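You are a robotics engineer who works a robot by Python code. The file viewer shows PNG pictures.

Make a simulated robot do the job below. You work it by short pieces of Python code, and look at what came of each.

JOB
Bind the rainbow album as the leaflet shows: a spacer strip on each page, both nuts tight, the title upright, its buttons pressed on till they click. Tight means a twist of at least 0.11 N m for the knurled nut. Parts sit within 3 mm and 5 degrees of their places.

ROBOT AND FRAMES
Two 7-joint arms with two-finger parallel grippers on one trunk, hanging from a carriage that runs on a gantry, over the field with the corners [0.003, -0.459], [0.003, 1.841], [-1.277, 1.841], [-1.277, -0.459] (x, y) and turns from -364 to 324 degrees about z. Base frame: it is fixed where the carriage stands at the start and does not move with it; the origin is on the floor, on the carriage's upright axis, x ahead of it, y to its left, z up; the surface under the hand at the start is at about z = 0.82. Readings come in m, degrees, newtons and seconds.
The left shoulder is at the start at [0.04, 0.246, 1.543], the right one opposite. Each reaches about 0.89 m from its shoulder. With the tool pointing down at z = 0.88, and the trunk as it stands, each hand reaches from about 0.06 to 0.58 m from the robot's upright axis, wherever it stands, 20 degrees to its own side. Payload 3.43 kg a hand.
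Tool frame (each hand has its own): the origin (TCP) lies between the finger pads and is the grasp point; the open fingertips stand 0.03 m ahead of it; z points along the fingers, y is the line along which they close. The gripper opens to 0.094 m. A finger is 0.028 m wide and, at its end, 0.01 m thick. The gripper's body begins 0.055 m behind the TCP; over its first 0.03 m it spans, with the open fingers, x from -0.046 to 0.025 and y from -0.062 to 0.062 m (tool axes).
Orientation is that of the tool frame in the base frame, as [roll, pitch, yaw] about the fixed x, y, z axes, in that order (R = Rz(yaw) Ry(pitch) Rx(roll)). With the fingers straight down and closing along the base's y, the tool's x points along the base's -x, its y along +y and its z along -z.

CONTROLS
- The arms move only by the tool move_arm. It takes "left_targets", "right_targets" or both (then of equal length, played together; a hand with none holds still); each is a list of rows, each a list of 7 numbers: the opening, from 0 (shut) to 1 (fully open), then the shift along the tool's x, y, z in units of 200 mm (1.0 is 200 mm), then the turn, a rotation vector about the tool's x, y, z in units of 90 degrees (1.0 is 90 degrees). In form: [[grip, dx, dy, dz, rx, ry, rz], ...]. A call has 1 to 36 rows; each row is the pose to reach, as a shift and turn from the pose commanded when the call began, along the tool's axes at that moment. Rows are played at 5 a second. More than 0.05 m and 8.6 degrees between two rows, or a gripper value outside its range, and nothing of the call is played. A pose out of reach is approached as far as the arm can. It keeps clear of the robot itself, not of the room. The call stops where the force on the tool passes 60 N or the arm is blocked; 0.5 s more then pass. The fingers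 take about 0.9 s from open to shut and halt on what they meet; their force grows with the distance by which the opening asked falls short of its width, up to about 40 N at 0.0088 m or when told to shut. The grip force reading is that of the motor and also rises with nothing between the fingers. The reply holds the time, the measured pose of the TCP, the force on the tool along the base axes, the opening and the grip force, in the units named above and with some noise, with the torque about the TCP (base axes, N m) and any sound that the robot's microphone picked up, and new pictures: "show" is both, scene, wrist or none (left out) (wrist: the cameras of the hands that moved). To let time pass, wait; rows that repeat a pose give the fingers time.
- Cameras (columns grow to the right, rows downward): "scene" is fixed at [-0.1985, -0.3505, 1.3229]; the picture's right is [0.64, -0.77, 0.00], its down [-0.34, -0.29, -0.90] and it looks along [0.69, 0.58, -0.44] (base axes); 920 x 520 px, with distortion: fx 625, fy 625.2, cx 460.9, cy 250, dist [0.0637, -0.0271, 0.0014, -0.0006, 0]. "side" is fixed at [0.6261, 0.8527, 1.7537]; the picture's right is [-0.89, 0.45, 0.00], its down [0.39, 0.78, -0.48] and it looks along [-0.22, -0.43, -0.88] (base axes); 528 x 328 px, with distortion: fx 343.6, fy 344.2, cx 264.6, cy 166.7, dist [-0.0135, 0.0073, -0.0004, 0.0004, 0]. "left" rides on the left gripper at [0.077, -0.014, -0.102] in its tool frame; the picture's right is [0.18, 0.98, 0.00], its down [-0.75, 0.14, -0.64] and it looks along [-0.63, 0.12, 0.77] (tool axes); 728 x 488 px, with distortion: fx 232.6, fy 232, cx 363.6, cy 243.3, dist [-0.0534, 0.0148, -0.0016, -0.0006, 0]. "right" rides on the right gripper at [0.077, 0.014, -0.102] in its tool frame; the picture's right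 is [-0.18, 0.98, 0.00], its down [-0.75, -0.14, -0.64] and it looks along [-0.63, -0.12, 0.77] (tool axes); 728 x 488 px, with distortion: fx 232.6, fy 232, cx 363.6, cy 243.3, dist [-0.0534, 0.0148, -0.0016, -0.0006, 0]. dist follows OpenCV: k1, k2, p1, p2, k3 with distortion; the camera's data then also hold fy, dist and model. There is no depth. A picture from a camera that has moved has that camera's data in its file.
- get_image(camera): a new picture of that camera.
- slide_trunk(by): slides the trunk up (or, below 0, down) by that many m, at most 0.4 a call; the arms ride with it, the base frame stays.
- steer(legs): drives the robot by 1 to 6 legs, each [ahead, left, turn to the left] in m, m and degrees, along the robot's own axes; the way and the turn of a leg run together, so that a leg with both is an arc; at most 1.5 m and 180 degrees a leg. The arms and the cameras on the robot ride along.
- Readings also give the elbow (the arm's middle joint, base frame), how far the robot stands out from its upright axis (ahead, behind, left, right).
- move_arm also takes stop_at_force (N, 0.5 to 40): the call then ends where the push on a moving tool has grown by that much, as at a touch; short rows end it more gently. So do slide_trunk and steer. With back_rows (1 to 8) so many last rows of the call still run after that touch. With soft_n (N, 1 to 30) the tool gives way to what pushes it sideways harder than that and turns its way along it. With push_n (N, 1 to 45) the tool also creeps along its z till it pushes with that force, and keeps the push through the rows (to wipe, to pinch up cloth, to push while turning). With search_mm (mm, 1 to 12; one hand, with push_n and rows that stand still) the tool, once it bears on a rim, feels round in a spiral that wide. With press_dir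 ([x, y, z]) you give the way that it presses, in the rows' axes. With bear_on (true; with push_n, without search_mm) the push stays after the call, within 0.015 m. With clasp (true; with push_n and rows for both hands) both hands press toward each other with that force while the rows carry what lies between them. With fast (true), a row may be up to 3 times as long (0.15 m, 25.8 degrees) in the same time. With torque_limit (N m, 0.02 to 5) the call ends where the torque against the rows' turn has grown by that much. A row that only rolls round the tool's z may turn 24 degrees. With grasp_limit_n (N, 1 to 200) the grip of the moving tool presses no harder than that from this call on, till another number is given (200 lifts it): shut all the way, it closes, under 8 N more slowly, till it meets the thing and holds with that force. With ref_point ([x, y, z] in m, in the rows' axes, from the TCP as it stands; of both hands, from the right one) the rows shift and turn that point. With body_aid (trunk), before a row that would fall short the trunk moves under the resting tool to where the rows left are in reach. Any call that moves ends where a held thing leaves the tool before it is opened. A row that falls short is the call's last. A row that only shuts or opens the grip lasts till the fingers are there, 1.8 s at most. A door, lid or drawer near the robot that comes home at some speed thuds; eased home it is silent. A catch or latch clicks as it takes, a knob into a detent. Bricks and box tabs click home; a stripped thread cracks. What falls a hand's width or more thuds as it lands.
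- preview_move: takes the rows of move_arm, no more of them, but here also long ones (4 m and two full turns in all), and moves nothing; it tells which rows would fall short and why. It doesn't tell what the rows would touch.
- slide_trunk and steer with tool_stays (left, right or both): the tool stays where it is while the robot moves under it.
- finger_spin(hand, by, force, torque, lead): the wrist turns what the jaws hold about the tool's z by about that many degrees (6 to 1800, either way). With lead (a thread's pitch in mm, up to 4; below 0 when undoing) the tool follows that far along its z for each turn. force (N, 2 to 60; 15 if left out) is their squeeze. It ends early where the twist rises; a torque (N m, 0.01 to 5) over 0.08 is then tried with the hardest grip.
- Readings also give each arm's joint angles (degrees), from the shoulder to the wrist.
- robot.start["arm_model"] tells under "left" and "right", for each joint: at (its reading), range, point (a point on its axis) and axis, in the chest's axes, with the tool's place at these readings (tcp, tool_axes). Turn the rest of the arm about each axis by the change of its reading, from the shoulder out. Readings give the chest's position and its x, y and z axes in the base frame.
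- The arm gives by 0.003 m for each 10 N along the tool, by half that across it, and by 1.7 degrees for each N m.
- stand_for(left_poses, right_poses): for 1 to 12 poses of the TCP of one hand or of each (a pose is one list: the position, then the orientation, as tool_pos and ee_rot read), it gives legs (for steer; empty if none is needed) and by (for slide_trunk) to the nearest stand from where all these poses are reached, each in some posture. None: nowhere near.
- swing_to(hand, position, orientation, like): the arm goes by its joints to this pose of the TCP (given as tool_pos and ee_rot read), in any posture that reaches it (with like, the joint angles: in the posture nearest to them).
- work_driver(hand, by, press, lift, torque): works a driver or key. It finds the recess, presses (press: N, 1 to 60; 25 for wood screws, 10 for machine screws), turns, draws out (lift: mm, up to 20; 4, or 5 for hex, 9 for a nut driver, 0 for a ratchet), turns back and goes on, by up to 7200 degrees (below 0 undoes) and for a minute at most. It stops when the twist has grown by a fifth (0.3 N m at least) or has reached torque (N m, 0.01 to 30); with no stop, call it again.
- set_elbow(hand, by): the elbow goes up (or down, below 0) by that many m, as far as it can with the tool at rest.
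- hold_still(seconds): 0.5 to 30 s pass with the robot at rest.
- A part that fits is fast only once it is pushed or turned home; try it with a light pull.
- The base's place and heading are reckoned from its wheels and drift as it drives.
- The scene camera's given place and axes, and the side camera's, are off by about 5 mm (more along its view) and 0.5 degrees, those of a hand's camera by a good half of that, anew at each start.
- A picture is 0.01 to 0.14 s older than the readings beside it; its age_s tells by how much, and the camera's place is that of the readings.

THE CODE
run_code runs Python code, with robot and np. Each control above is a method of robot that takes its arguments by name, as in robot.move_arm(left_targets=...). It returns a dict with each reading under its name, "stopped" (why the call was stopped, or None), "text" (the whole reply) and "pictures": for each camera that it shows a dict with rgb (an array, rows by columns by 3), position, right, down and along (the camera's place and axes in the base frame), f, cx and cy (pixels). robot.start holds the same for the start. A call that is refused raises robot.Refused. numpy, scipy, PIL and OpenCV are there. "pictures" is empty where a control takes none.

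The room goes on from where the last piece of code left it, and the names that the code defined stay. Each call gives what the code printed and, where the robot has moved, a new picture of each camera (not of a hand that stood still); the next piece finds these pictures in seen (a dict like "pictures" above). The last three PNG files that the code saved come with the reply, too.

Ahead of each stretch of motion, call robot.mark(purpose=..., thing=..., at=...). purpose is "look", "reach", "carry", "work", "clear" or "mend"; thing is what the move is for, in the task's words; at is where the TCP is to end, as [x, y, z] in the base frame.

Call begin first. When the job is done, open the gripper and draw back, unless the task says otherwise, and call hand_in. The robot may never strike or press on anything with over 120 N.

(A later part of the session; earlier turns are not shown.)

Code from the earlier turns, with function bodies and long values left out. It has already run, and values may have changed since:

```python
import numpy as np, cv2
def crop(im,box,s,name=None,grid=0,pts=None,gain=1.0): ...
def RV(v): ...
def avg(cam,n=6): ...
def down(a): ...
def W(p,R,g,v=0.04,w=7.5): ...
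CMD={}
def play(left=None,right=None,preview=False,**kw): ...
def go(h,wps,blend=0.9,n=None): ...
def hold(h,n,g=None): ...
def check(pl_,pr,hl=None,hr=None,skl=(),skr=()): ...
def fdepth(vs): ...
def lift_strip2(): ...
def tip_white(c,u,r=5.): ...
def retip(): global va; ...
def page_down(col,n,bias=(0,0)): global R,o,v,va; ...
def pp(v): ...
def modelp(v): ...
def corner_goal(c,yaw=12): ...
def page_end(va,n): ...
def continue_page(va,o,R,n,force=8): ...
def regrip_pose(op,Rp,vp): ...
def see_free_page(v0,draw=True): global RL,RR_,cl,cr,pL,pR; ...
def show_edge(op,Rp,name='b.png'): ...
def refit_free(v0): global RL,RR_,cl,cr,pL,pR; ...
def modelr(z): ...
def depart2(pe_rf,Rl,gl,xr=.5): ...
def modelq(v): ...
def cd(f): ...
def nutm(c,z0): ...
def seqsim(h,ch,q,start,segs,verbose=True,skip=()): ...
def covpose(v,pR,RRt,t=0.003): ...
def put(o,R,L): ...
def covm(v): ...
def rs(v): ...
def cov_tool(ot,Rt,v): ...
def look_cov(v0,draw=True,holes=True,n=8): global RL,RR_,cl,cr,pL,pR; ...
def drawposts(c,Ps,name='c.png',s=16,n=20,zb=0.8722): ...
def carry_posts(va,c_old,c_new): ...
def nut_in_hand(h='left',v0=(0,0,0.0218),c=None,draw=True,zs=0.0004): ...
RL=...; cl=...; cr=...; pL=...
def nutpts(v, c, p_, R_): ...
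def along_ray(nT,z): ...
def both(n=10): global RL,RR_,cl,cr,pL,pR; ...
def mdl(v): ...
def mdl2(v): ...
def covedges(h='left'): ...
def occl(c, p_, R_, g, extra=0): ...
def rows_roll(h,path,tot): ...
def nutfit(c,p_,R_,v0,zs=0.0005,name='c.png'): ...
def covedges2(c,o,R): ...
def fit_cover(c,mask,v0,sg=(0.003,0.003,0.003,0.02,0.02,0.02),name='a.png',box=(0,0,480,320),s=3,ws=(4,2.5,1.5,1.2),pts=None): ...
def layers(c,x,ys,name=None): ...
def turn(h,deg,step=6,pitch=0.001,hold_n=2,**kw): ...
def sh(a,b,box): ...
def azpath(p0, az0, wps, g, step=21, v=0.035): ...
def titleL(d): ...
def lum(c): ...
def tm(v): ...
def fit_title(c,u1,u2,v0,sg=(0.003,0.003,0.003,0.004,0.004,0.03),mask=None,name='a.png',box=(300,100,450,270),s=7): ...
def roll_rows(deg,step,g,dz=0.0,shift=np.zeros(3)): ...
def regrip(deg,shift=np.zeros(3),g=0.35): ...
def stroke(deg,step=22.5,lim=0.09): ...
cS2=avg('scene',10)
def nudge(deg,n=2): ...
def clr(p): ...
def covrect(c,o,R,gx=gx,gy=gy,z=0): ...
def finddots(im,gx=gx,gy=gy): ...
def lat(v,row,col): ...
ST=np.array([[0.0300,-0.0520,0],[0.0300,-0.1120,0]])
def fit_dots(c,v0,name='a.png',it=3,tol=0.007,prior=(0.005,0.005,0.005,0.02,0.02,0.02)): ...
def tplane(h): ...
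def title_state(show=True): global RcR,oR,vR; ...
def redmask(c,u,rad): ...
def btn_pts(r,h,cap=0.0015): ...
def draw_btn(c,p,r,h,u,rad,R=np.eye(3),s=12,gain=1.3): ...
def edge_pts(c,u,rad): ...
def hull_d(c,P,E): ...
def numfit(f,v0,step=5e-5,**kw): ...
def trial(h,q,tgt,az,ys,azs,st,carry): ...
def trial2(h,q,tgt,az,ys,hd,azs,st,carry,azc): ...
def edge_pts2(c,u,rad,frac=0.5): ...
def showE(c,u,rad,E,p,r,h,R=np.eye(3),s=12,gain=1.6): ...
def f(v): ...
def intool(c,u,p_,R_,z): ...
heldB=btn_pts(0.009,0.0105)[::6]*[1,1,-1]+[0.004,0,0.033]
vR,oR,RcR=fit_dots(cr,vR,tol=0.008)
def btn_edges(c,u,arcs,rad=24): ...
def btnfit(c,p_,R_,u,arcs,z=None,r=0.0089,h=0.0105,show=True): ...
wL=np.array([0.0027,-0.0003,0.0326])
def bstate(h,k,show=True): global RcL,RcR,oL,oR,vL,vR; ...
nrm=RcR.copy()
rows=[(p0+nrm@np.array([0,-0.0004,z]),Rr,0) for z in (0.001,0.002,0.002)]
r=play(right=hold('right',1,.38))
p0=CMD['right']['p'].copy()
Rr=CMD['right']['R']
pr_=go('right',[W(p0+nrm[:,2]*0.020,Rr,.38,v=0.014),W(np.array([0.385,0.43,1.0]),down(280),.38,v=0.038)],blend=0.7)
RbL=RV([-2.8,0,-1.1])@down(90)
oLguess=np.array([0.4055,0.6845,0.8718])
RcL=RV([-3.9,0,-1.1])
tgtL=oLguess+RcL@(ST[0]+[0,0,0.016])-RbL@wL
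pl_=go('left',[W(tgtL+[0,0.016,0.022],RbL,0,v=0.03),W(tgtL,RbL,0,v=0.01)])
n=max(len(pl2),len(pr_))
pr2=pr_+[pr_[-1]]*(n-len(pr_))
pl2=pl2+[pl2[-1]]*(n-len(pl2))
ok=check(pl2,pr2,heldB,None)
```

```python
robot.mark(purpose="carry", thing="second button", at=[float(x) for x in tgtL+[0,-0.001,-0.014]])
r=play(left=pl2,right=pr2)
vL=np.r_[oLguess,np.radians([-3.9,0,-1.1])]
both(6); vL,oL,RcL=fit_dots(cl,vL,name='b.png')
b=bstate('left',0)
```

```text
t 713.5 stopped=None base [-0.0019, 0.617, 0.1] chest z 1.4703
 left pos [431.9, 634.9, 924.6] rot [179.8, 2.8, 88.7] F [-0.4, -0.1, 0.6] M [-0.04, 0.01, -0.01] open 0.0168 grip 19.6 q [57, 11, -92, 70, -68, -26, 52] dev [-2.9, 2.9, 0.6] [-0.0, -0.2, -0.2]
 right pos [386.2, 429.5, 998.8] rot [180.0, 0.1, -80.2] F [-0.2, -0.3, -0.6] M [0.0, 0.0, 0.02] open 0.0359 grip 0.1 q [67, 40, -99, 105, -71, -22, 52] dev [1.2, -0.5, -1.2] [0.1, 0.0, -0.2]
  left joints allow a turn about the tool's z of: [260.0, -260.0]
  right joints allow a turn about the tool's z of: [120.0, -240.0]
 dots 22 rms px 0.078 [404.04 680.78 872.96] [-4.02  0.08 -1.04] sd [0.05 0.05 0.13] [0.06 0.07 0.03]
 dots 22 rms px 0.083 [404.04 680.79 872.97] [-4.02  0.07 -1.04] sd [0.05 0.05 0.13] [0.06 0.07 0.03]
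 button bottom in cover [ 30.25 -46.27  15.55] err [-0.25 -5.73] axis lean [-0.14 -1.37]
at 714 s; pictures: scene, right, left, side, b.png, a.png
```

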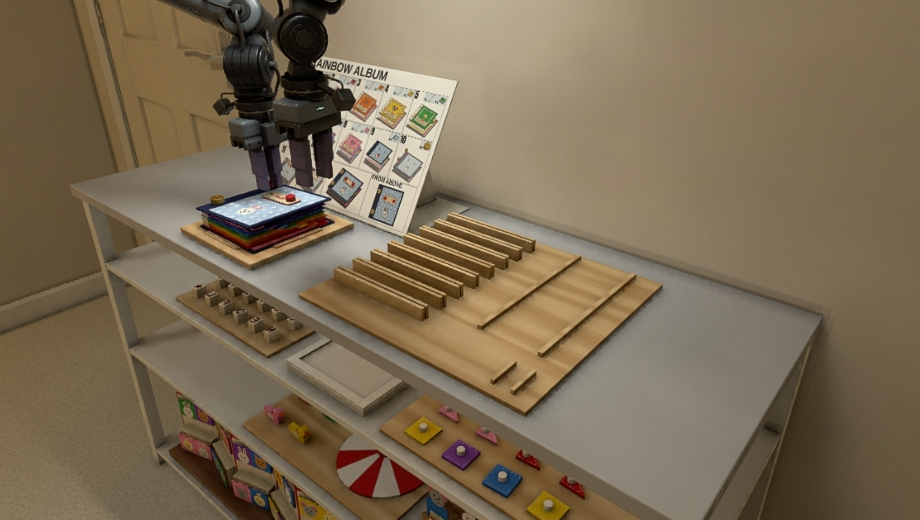

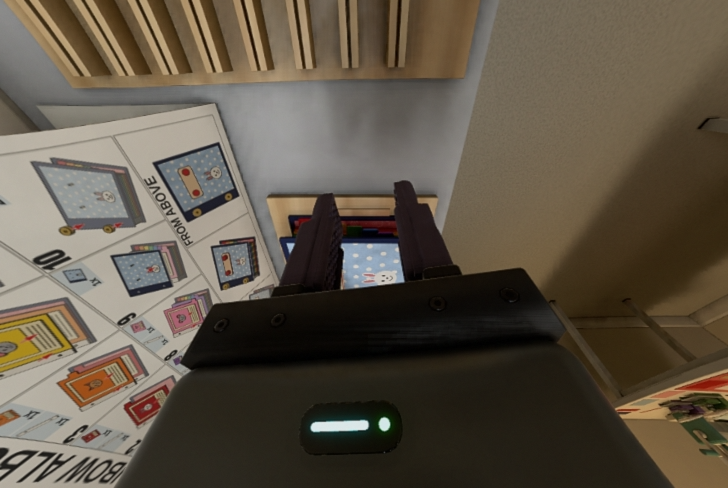

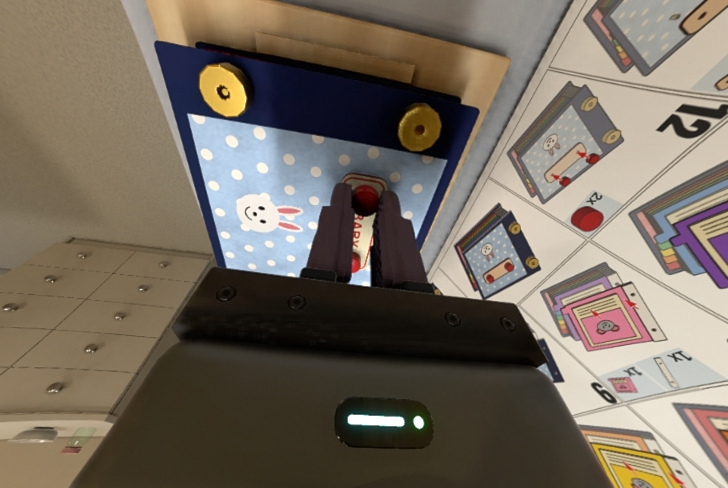

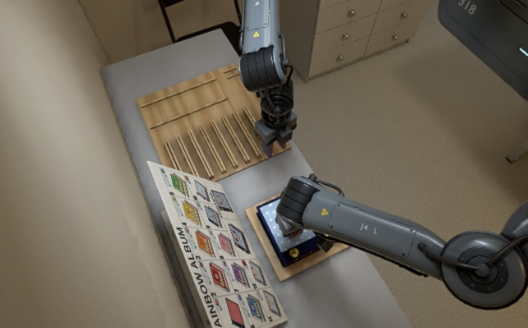

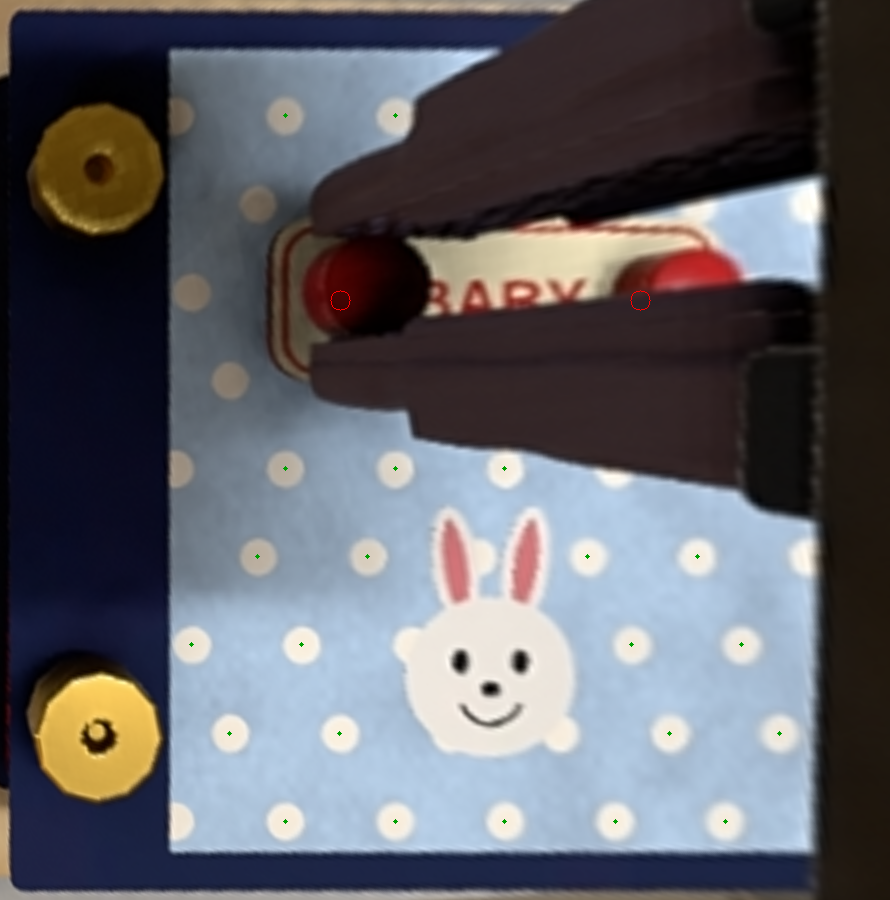

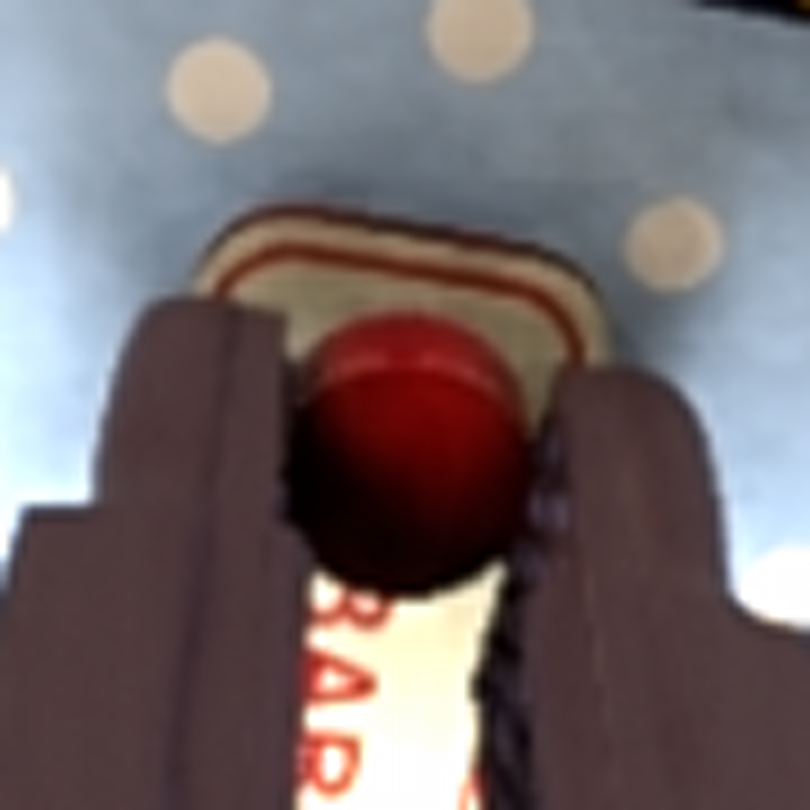

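```python
wL=np.array([0.0033,-0.0003,0.0326])
b=(pL+RL@wL-oL)@RcL
d=ST[0]+[0,0,0.0128]-b; print(np.round(d*1000,2))
p0=CMD['left']['p'].copy(); Rl=CMD['left']['R']
path=go('left',[W(p0+RcL@d,Rl,0,v=0.004)])
r=play(left=path+[path[-1]]*2)
b=bstate('left',0)
```

```text
[-0.25 -6.33 -2.76]
t 714.8 stopped=None base [-0.0019, 0.617, 0.1] chest z 1.4703
 left pos [434.6, 627.7, 923.2] rot [179.8, 2.6, 88.8] F [0.3, -0.7, -0.3] M [0.01, 0.01, 0.01] open 0.0168 grip 18.9 q [57, 9, -92, 68, -67, -26, 52] dev [0.2, 2.2, 1.5] [0.2, -0.2, -0.1]
  left_mean force: [-0.34, 0.17, 0.13]
  right_mean force: [0.14, -0.25, 0.02]
  left joints allow a turn about the tool's z of: [260.0, -260.0]
 dots 22 rms px 0.064 [403.99 681.35 872.42] [-4.09 -0.09 -1.05] sd [0.06 0.05 0.12] [0.05 0.06 0.03]
 button bottom in cover [ 30.86 -52.09  12.74] err [-0.86  0.09] axis lean [-0.09 -1.43]
at 715 s; pictures: scene, left, side, a.png
```

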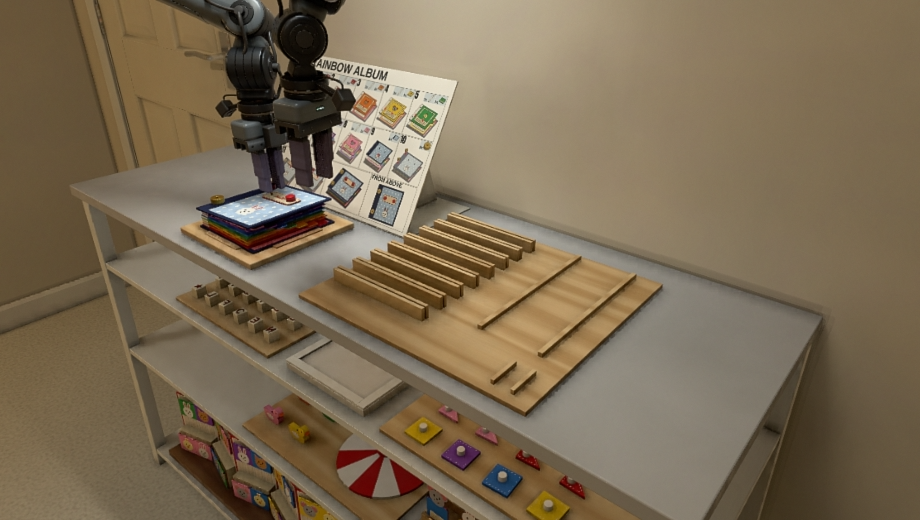

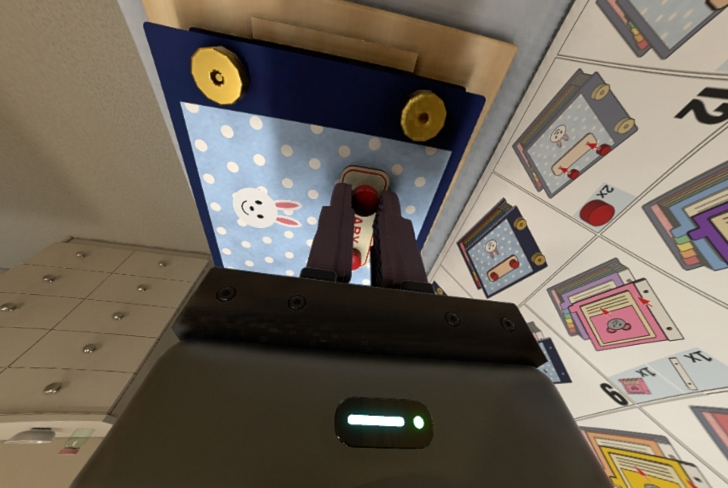

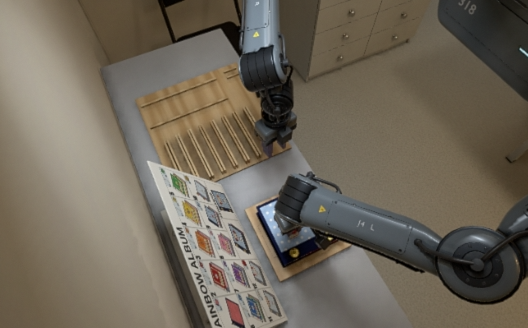

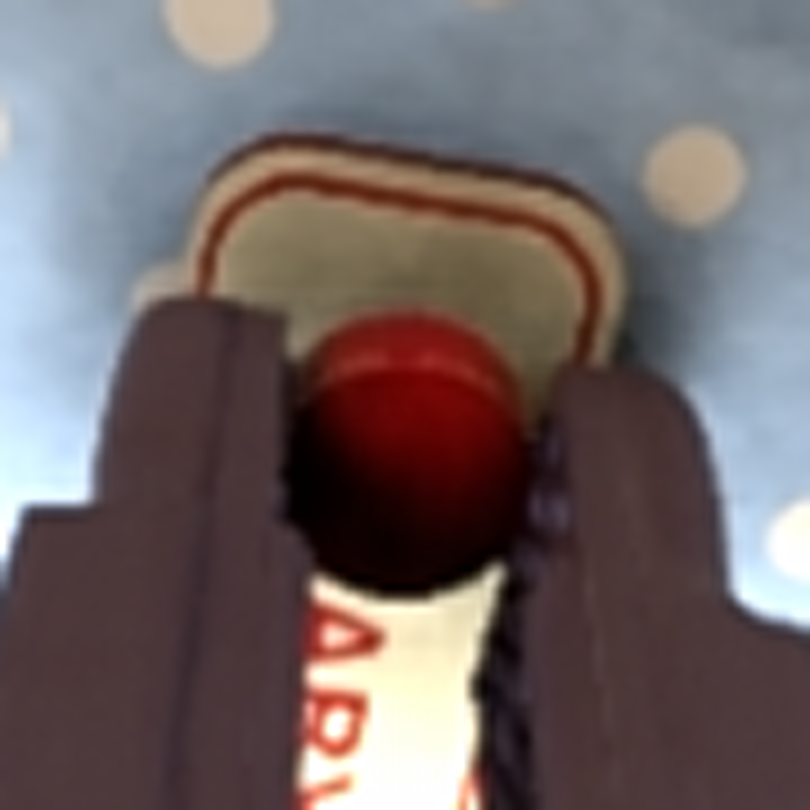

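```python
p0=CMD['left']['p'].copy(); Rl=CMD['left']['R']; nrm=RcL.copy()
rows=[(p0+nrm@np.array([-0.0008,0.0,-z]),Rl,0) for z in (0.001,0.0023,0.0038,0.0053,0.0068,0.0083)]
r=play(left=rows+[rows[-1]],stop_at_force=3.5)
b=bstate('left',0)
```

```text
t 716.4 stopped=None base [-0.0019, 0.617, 0.1] chest z 1.4703
 left pos [433.0, 625.1, 913.8] rot [179.8, 2.6, 88.8] F [-1.3, -0.4, 0.4] M [0.02, -0.01, 0.0] open 0.0168 grip 18.9 q [56, 9, -92, 67, -66, -26, 51] dev [-0.6, 0.1, 0.4] [0.2, -0.2, -0.1]
  left joints allow a turn about the tool's z of: [260.0, -250.0]
 dots 21 rms px 0.063 [403.55 680.57 873.61] [-4.11  0.01 -1.08] sd [0.05 0.04 0.1 ] [0.05 0.06 0.03]
 button bottom in cover [ 30.44 -52.64   4.57] err [-0.44  0.64] axis lean [-0.09 -1.41]
at 716 s; pictures: scene, left, side, a.png
```

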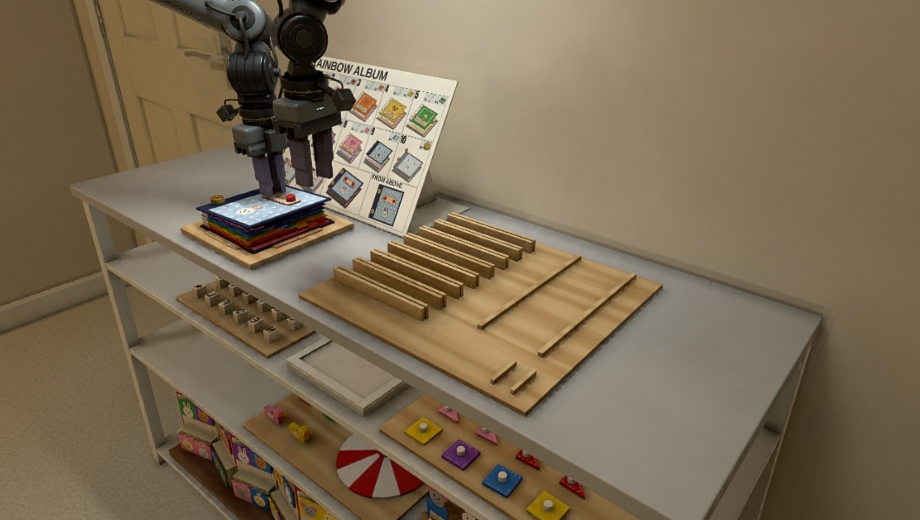

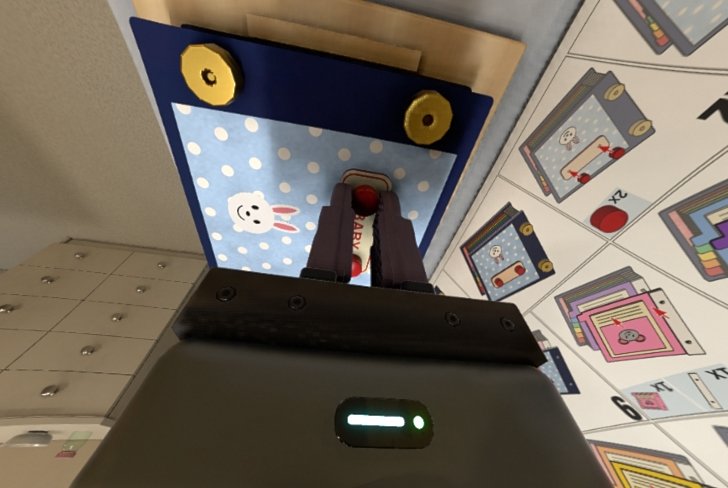

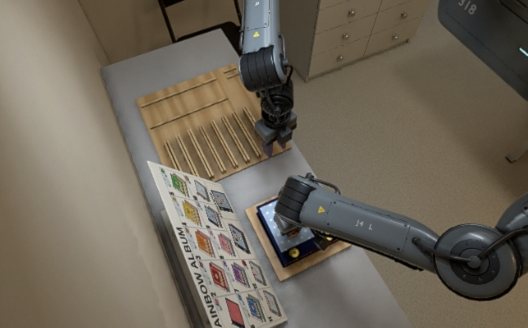

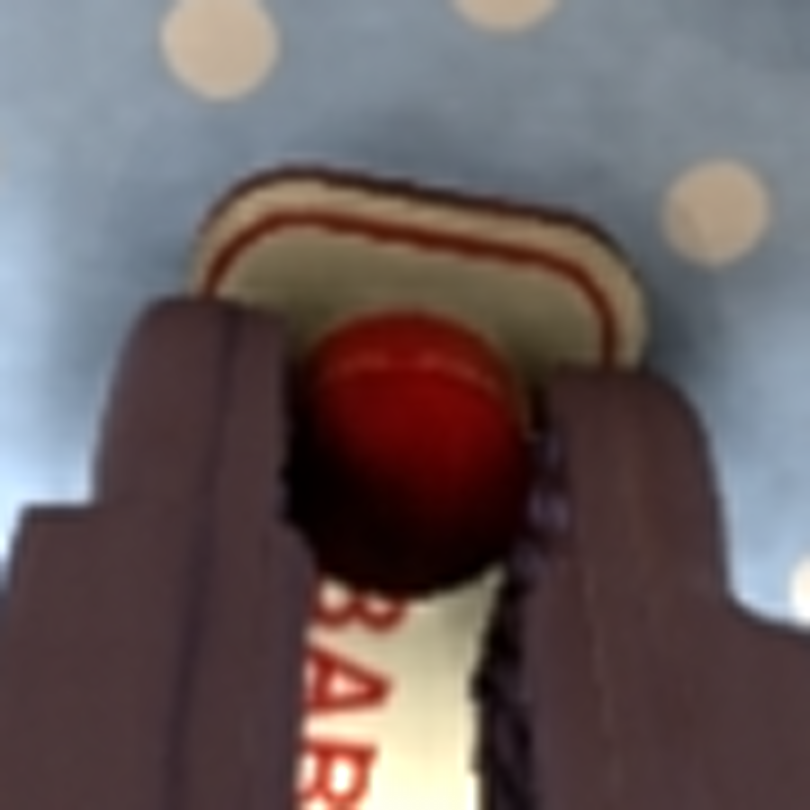

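```python
p0=CMD['left']['p'].copy(); Rl=CMD['left']['R']
robot.mark(purpose="work", thing="second button", at=[float(x) for x in p0+[0,0,-0.006]])
rows=[(p0+nrm@np.array([-0.0004,0.0004,-z]),Rl,0) for z in np.arange(0.001,0.0111,0.00125)]
r=play(left=rows+[rows[-1]],stop_at_force=10,grasp_limit_n=32)
print(r.get('heard'))
b=bstate('left',0)
```

```text
t 718.5 stopped=stopped in row 8 (left hand): the force on the tool changed by as much as was asked; the commanded pose now lies on the row's line, as far along as the tool got base [-0.0019, 0.617, 0.1] chest z 1.4702
 left pos [433.3, 626.9, 911.2] rot [179.9, 2.6, 89.2] F [-0.2, 0.0, 1.1] M [-0.03, 0.03, 0.03] open 0.0167 grip 35.3 q [56, 9, -92, 66, -66, -26, 51] dev [0.1, 2.3, 8.8] [0.2, -0.1, 0.3]
  left joints allow a turn about the tool's z of: [260.0, -250.0]
  heard: snap
  stopped in row 8 (left hand): the force on the tool changed by as much as was asked; the commanded pose now lies on the row's line, as far along as the tool got
snap
 dots 20 rms px 0.07 [402.61 681.57 872.34] [-4.03  0.08 -1.09] sd [0.05 0.05 0.13] [0.06 0.06 0.03]
 button bottom in cover [ 30.21 -52.25   1.67] err [-0.21  0.25] axis lean [-0.14 -1.39]
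at 718 s; pictures: scene, left, side, a.png
```

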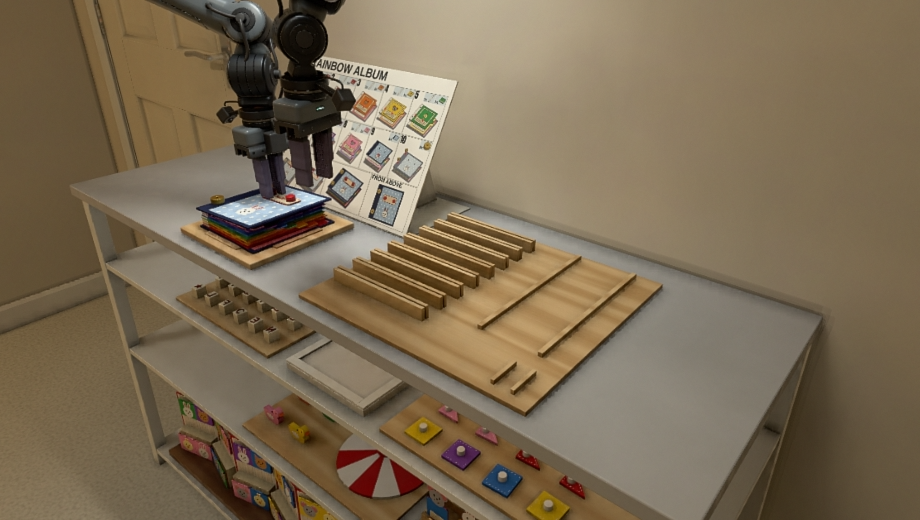

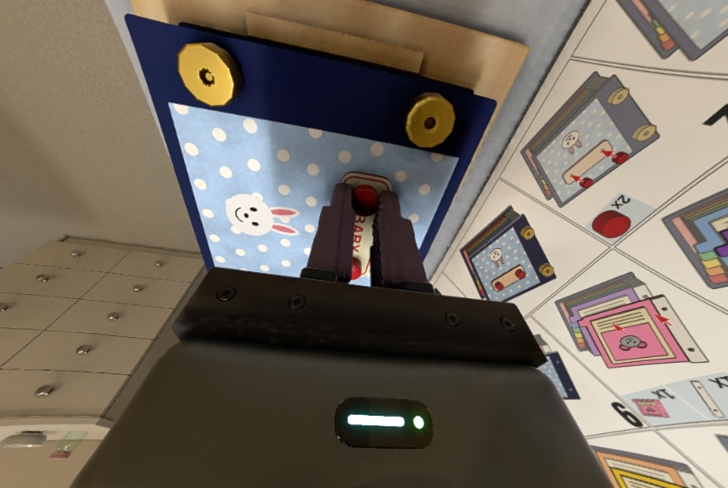

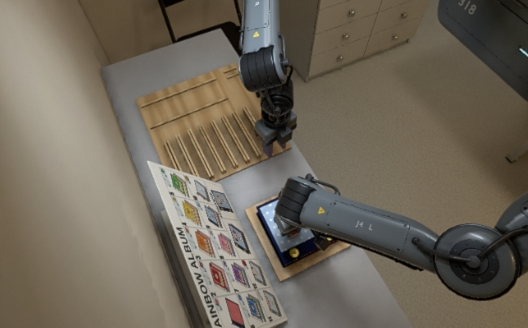

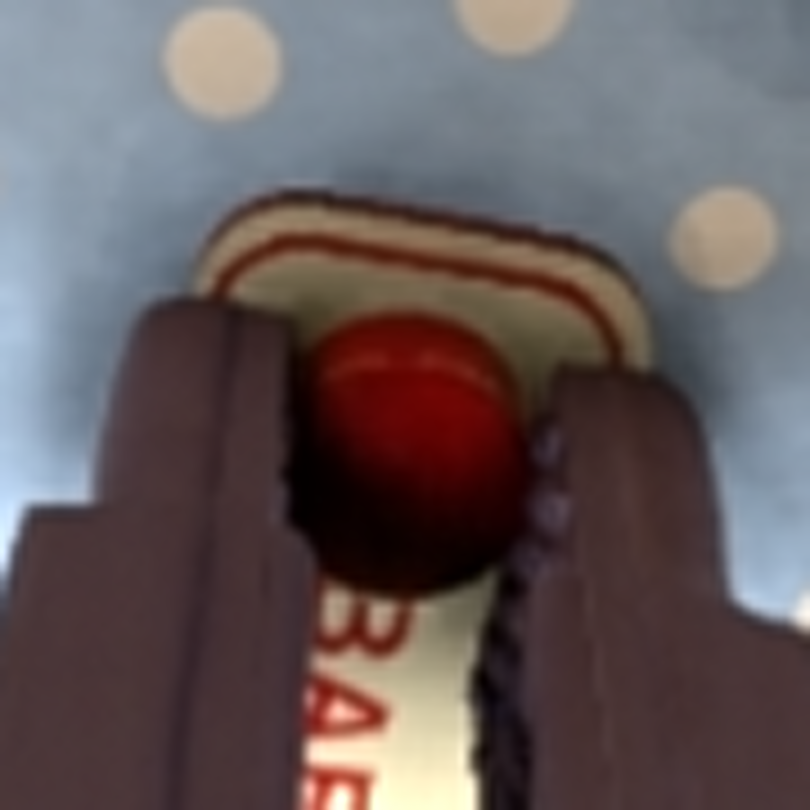

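```python
CMD['left']['p']=np.array([0.4333,0.6262,0.9108]); p0=CMD['left']['p'].copy(); Rl=CMD['left']['R']
rows=[(p0+nrm@np.array([0,0,z]),Rl,0) for z in (0.001,0.002,0.0024)]
r=play(left=rows+[rows[-1]],stop_at_force=4)
print(r.get('heard'))
b=bstate('left',0,show=False)
```

```text
t 719.5 stopped=None base [-0.0019, 0.617, 0.1] chest z 1.4703
 left pos [433.2, 627.0, 911.3] rot [179.8, 2.7, 89.3] F [0.5, -0.1, -2.0] M [-0.07, 0.04, 0.04] open 0.0167 grip 35.0 q [56, 9, -92, 66, -66, -26, 51] dev [-0.1, 0.6, -1.9] [0.1, -0.2, 0.4]
  left joints allow a turn about the tool's z of: [260.0, -250.0]
None
 dots 20 rms px 0.065 [402.46 681.6  872.37] [-4.04  0.08 -1.05] sd [0.05 0.05 0.13] [0.06 0.06 0.03]
 button bottom in cover [ 30.19 -52.26   1.66] err [-0.19  0.26] axis lean [-0.16 -1.38]
at 719 s; pictures: scene, side
```

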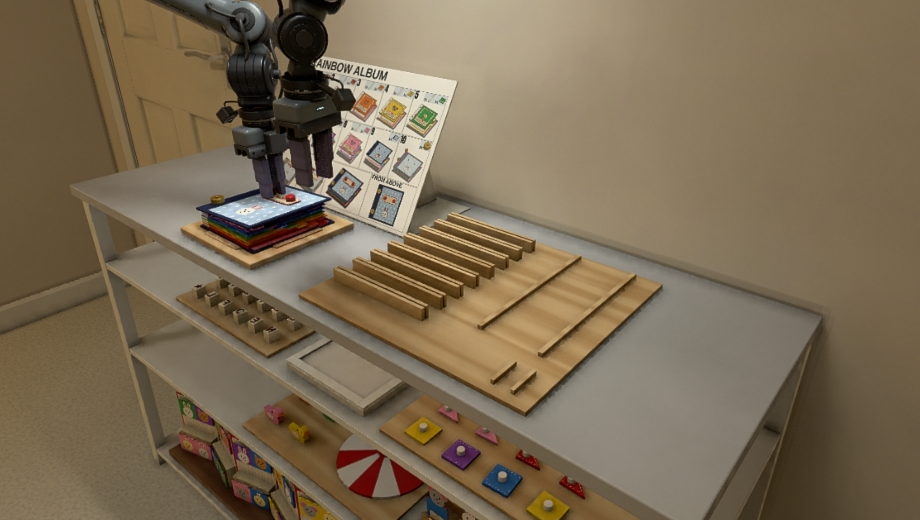

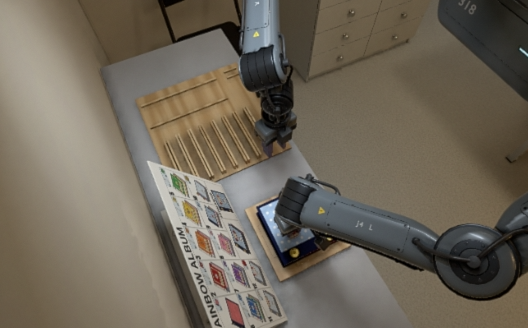

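```python
robot.mark(purpose="clear", thing="second button", at=[0.31,0.80,1.04])
r=play(left=hold('left',1,.38))
both(6); vL,oL,RcL=fit_dots(cl,vL,name='a.png')
p0=CMD['left']['p'].copy(); Rl=CMD['left']['R']
pl_=go('left',[W(p0+nrm[:,2]*0.030,Rl,.42,v=0.014),W(np.array([0.31,0.80,1.04]),down(60),1.0,v=0.038)],blend=0.6)
pr_=go('right',[W(np.array([0.31,0.41,1.04]),down(290),1.0,v=0.02)])
for p,R,g in pl_[:5]: print(np.round((p-p0)*1000,1),round(g,2))
n=max(len(pl_),len(pr_)); pl2=pl_+[pl_[-1]]*(n-len(pl_)); pr2=pr_+[pr_[-1]]*(n-len(pr_))
ok=check(pl2,pr2); print(ok)
safe=all((p[2]-p0[2]>0.018) or np.linalg.norm((p-p0)[:2])<0.005 for p,R,g in pl_); print(safe)
if ok and safe:
    r=play(left=pl2,right=pr2)
    cS=avg('scene',10); cD=avg('side',10)
    crop(cS['rgb'],(175,160,365,275),7,name='b.png',gain=1.2)
    crop(cD['rgb'],(235,170,365,290),8,name='c.png',gain=1.2)
```

```text
t 720.3 stopped=None base [-0.0019, 0.617, 0.1] chest z 1.4703
 left pos [433.4, 626.2, 912.4] rot [179.7, 2.7, 89.3] F [-0.4, 0.1, -0.1] M [0.02, 0.03, 0.01] open 0.0357 grip 0.0 q [56, 9, -92, 66, -66, -26, 51] dev [0.1, -0.2, -0.8] [0.1, -0.3, 0.4]
  left_mean force: [0.35, -0.14, -1.51]
  right_mean force: [-0.04, 0.02, 0.15]
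  left joints allow a turn about the tool's z of: [260.0, -250.0]
 dots 14 rms px 0.04 [404.75 680.99 872.67] [-4.07 -0.04 -0.97] sd [0.08 0.07 0.22] [0.07 0.11 0.03]
[-0.   0.6  8.4] 0.39
[-0.9  2.7 21. ] 0.41
[-9.  14.5 35.5] 0.46
[-26.2  38.6  50.5] 0.54
[-45.5  65.4  65.7] 0.63
left     10 err 0@0 lim 12@4 arm 158leaf@0 body 106leaf@0 fin 52album@0 [77, 43, -110, 124, -71, -24, 49] [0.3  1.07 1.4 ]
right    10 err 0@0 lim 13@0 arm 247leaf@0 body 192leaf@0 fin 130slots@0 [79, 46, -113, 125, -68, -23, 55] [0.28 0.14 1.41]
gap 104 every row is in reach
True
True
t 722.8 stopped=None base [-0.0019, 0.617, 0.1] chest z 1.4702
 left pos [309.1, 801.2, 1039.8] rot [179.8, 0.0, 59.9] F [-0.3, 0.1, 0.5] M [-0.02, -0.01, -0.01] open 0.0917 grip 0.1 q [75, 44, -107, 124, -72, -24, 48] dev [-0.9, 1.2, -0.2] [-0.1, -0.2, -0.1]
 right pos [311.8, 410.7, 1040.0] rot [179.8, 0.1, -70.1] F [0.7, -0.1, -0.4] M [-0.02, 0.04, -0.02] open 0.0916 grip 0.0 q [74, 48, -106, 124, -72, -24, 54] dev [1.8, 0.7, 0.0] [0.0, 0.2, -0.1]
  left joints allow a turn about the tool's z of: [230.0, -120.0]
  right joints allow a turn about the tool's z of: [120.0, -230.0]
at 723 s; pictures: scene, right, left, side, a.png, b.png, c.png
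```

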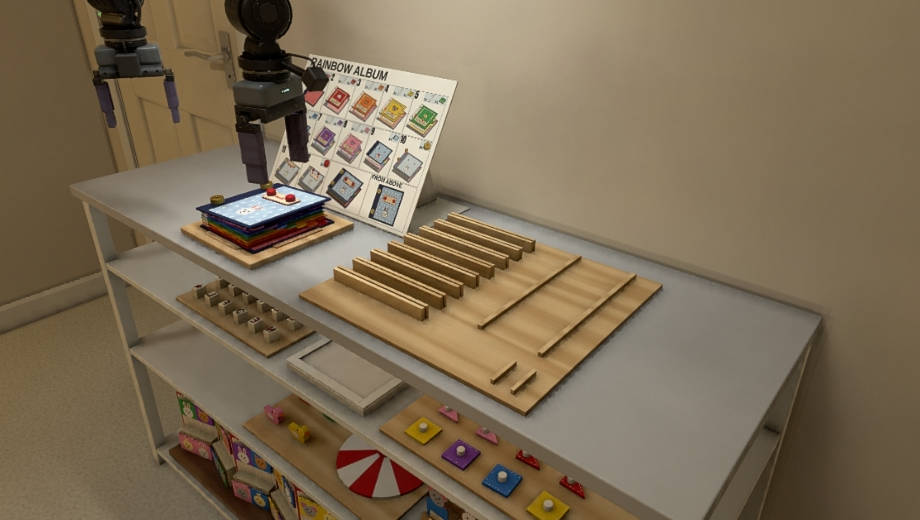

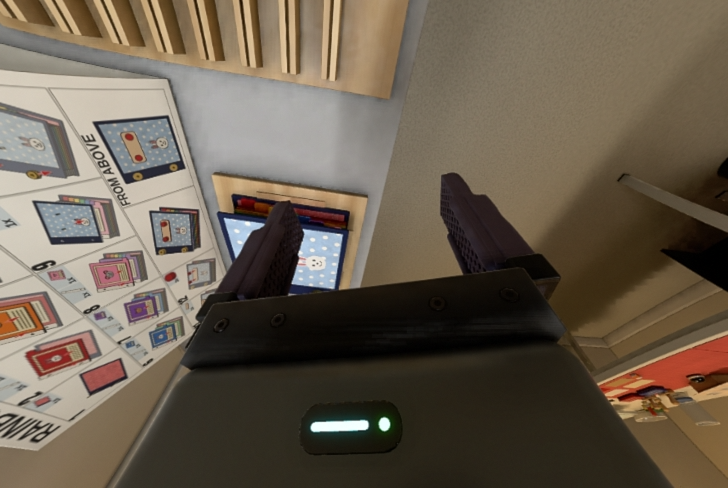

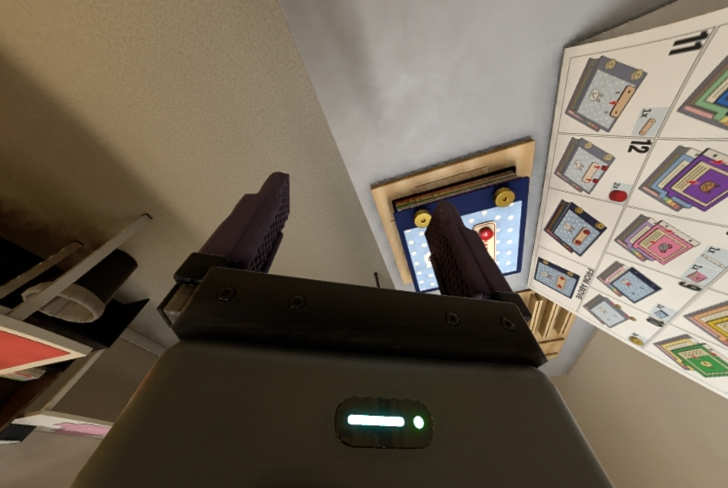

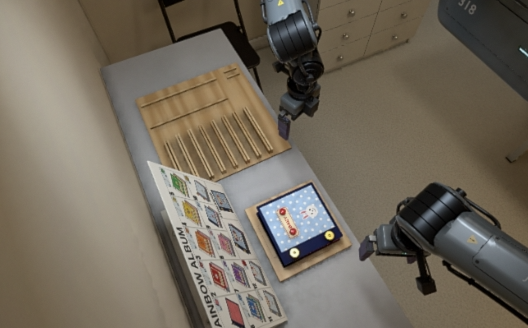

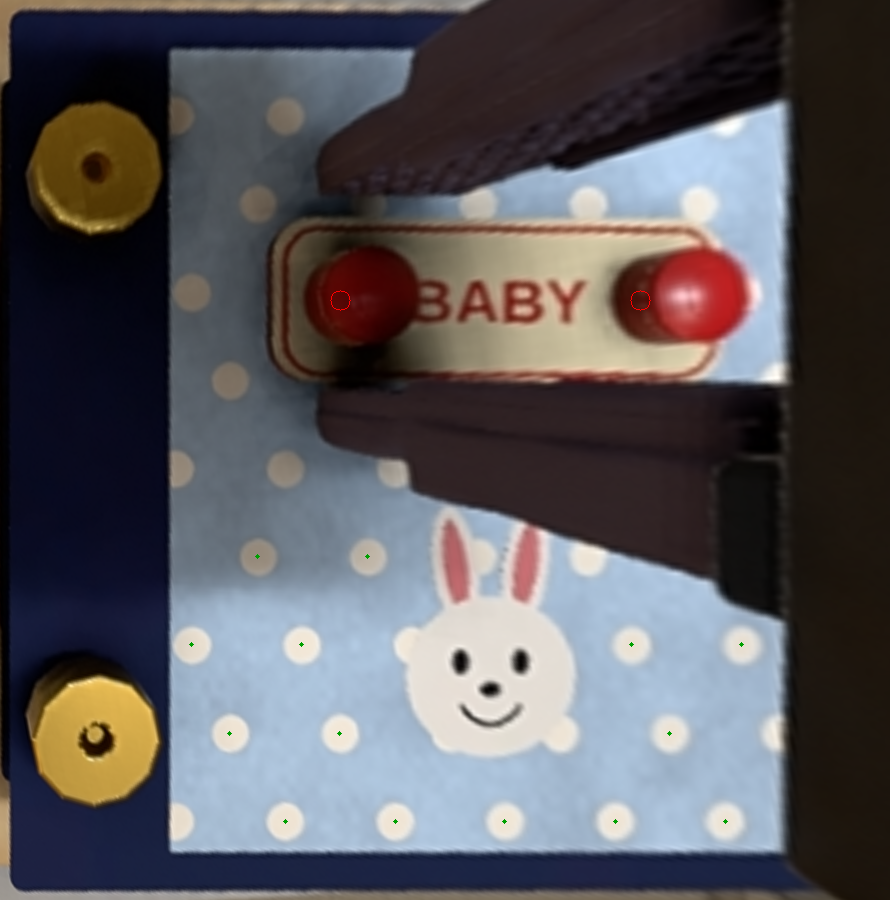

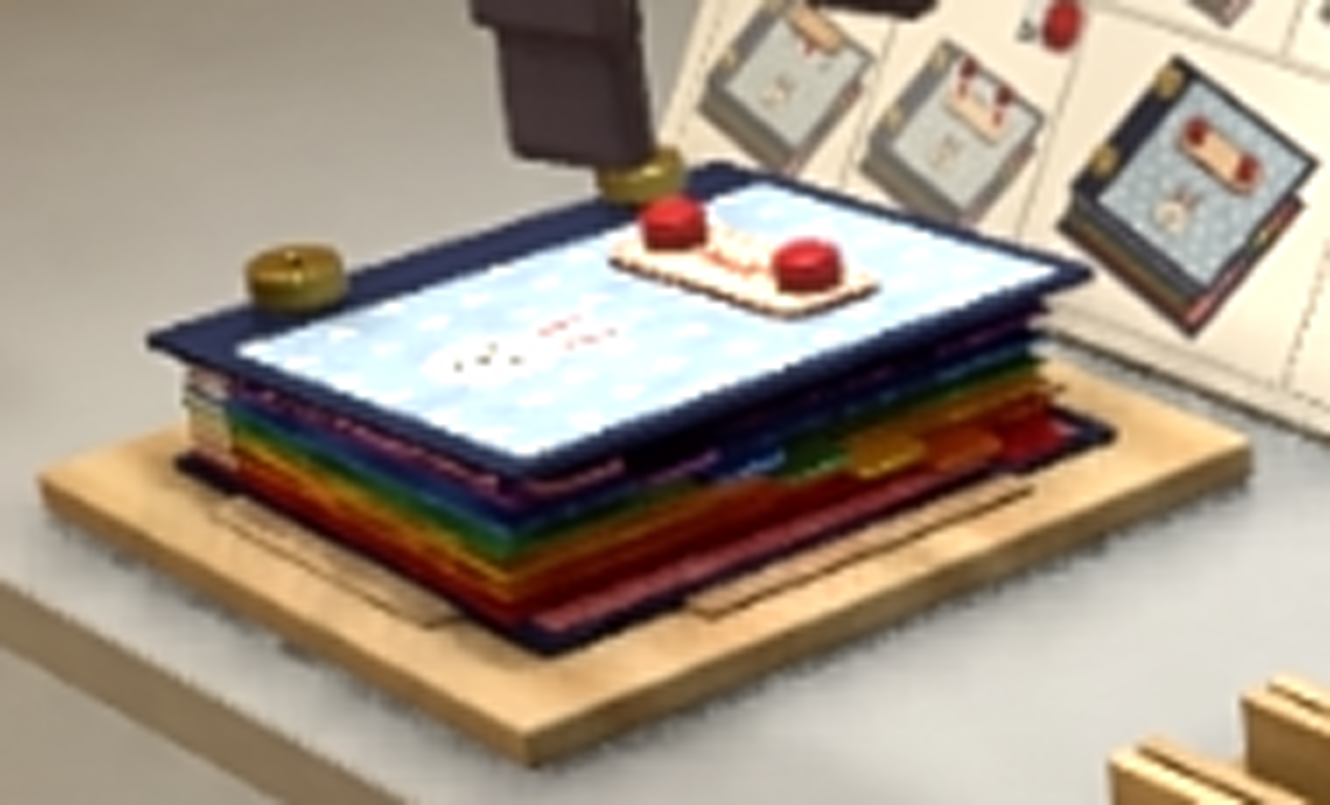

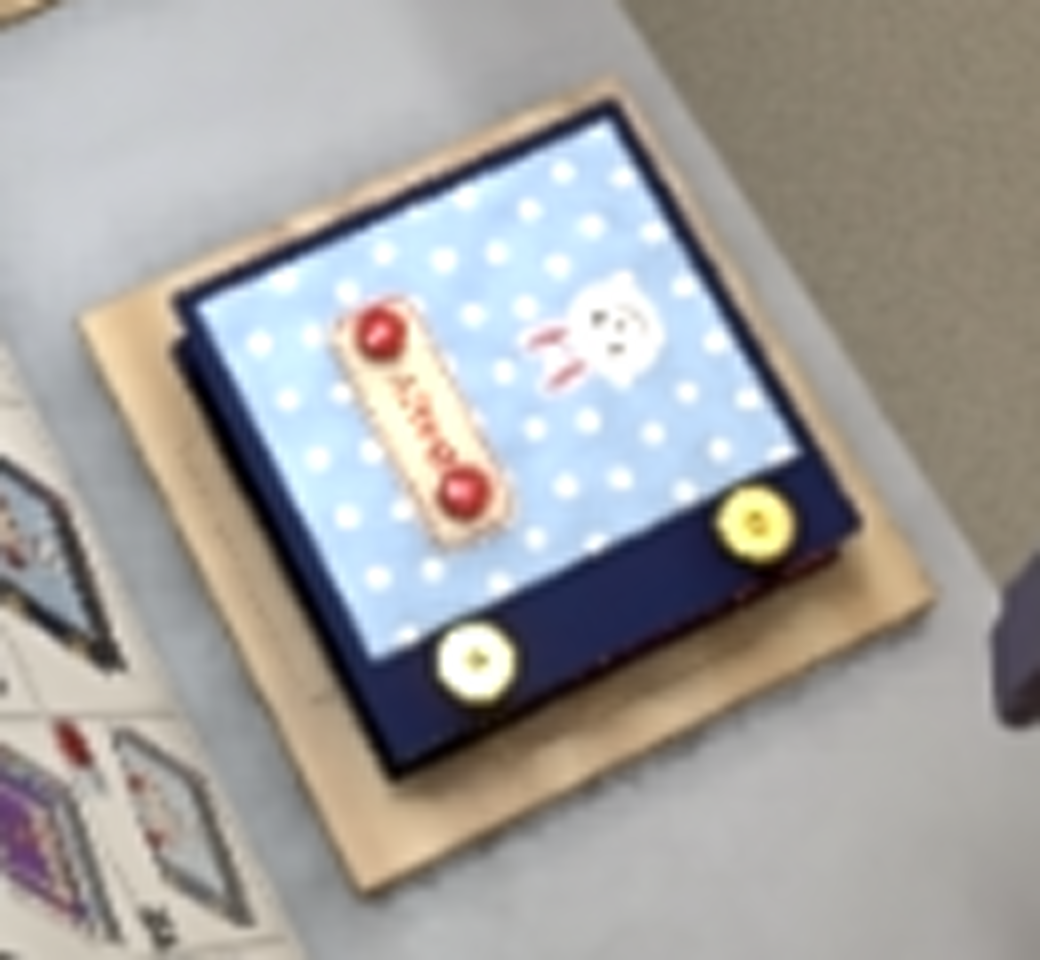

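```python
for box in [(235,215,265,235),(312,192,335,205),(192,200,206,214),(290,216,340,235)]: print(box,sh(cS2,cS,box))
both(10)
vL,oL,RcL=fit_dots(cl,vL,name=None); vR,oR,RcR=fit_dots(cr,vR,name=None)
crop(cl['rgb'],(370,130,550,300),6,name='a.png',gain=1.5)
```

```text
(235, 215, 265, 235) [0.48 0.29]
(312, 192, 335, 205) [0.33 0.19]
(192, 200, 206, 214) [-0.07  0.36]
(290, 216, 340, 235) [0.43 0.07]
 dots 8 rms px 0.033 [402.08 681.21 872.8 ] [-3.84  0.06 -1.02] sd [0.17 0.21 0.36] [0.24 0.16 0.13]
 dots 5 rms px 0.044 [403.96 681.73 873.06] [-3.97 -0.06 -1.15] sd [0.36 1.59 1.53] [0.41 0.57 0.2 ]
at 723 s; pictures: a.png
```

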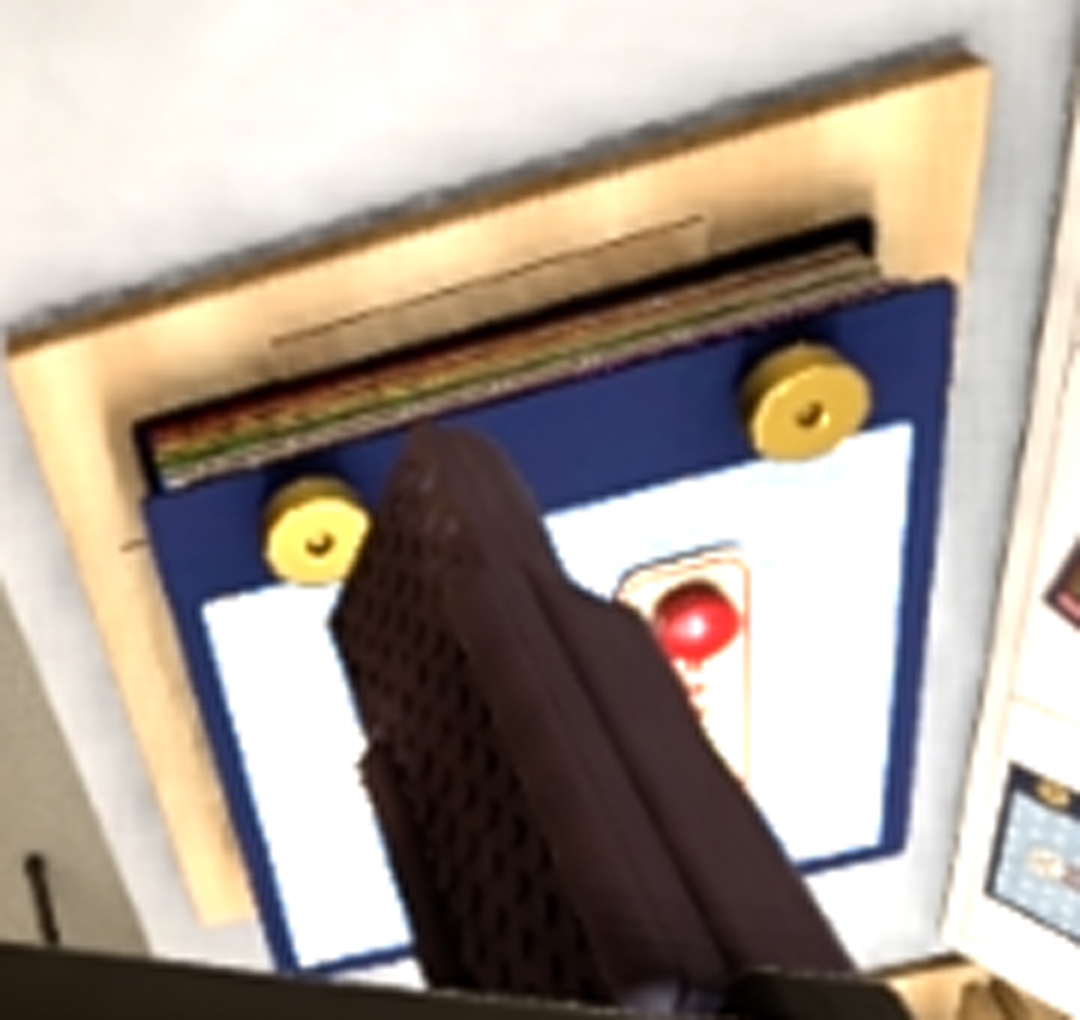

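Request:
hand_in()

```text
Handed in.
```

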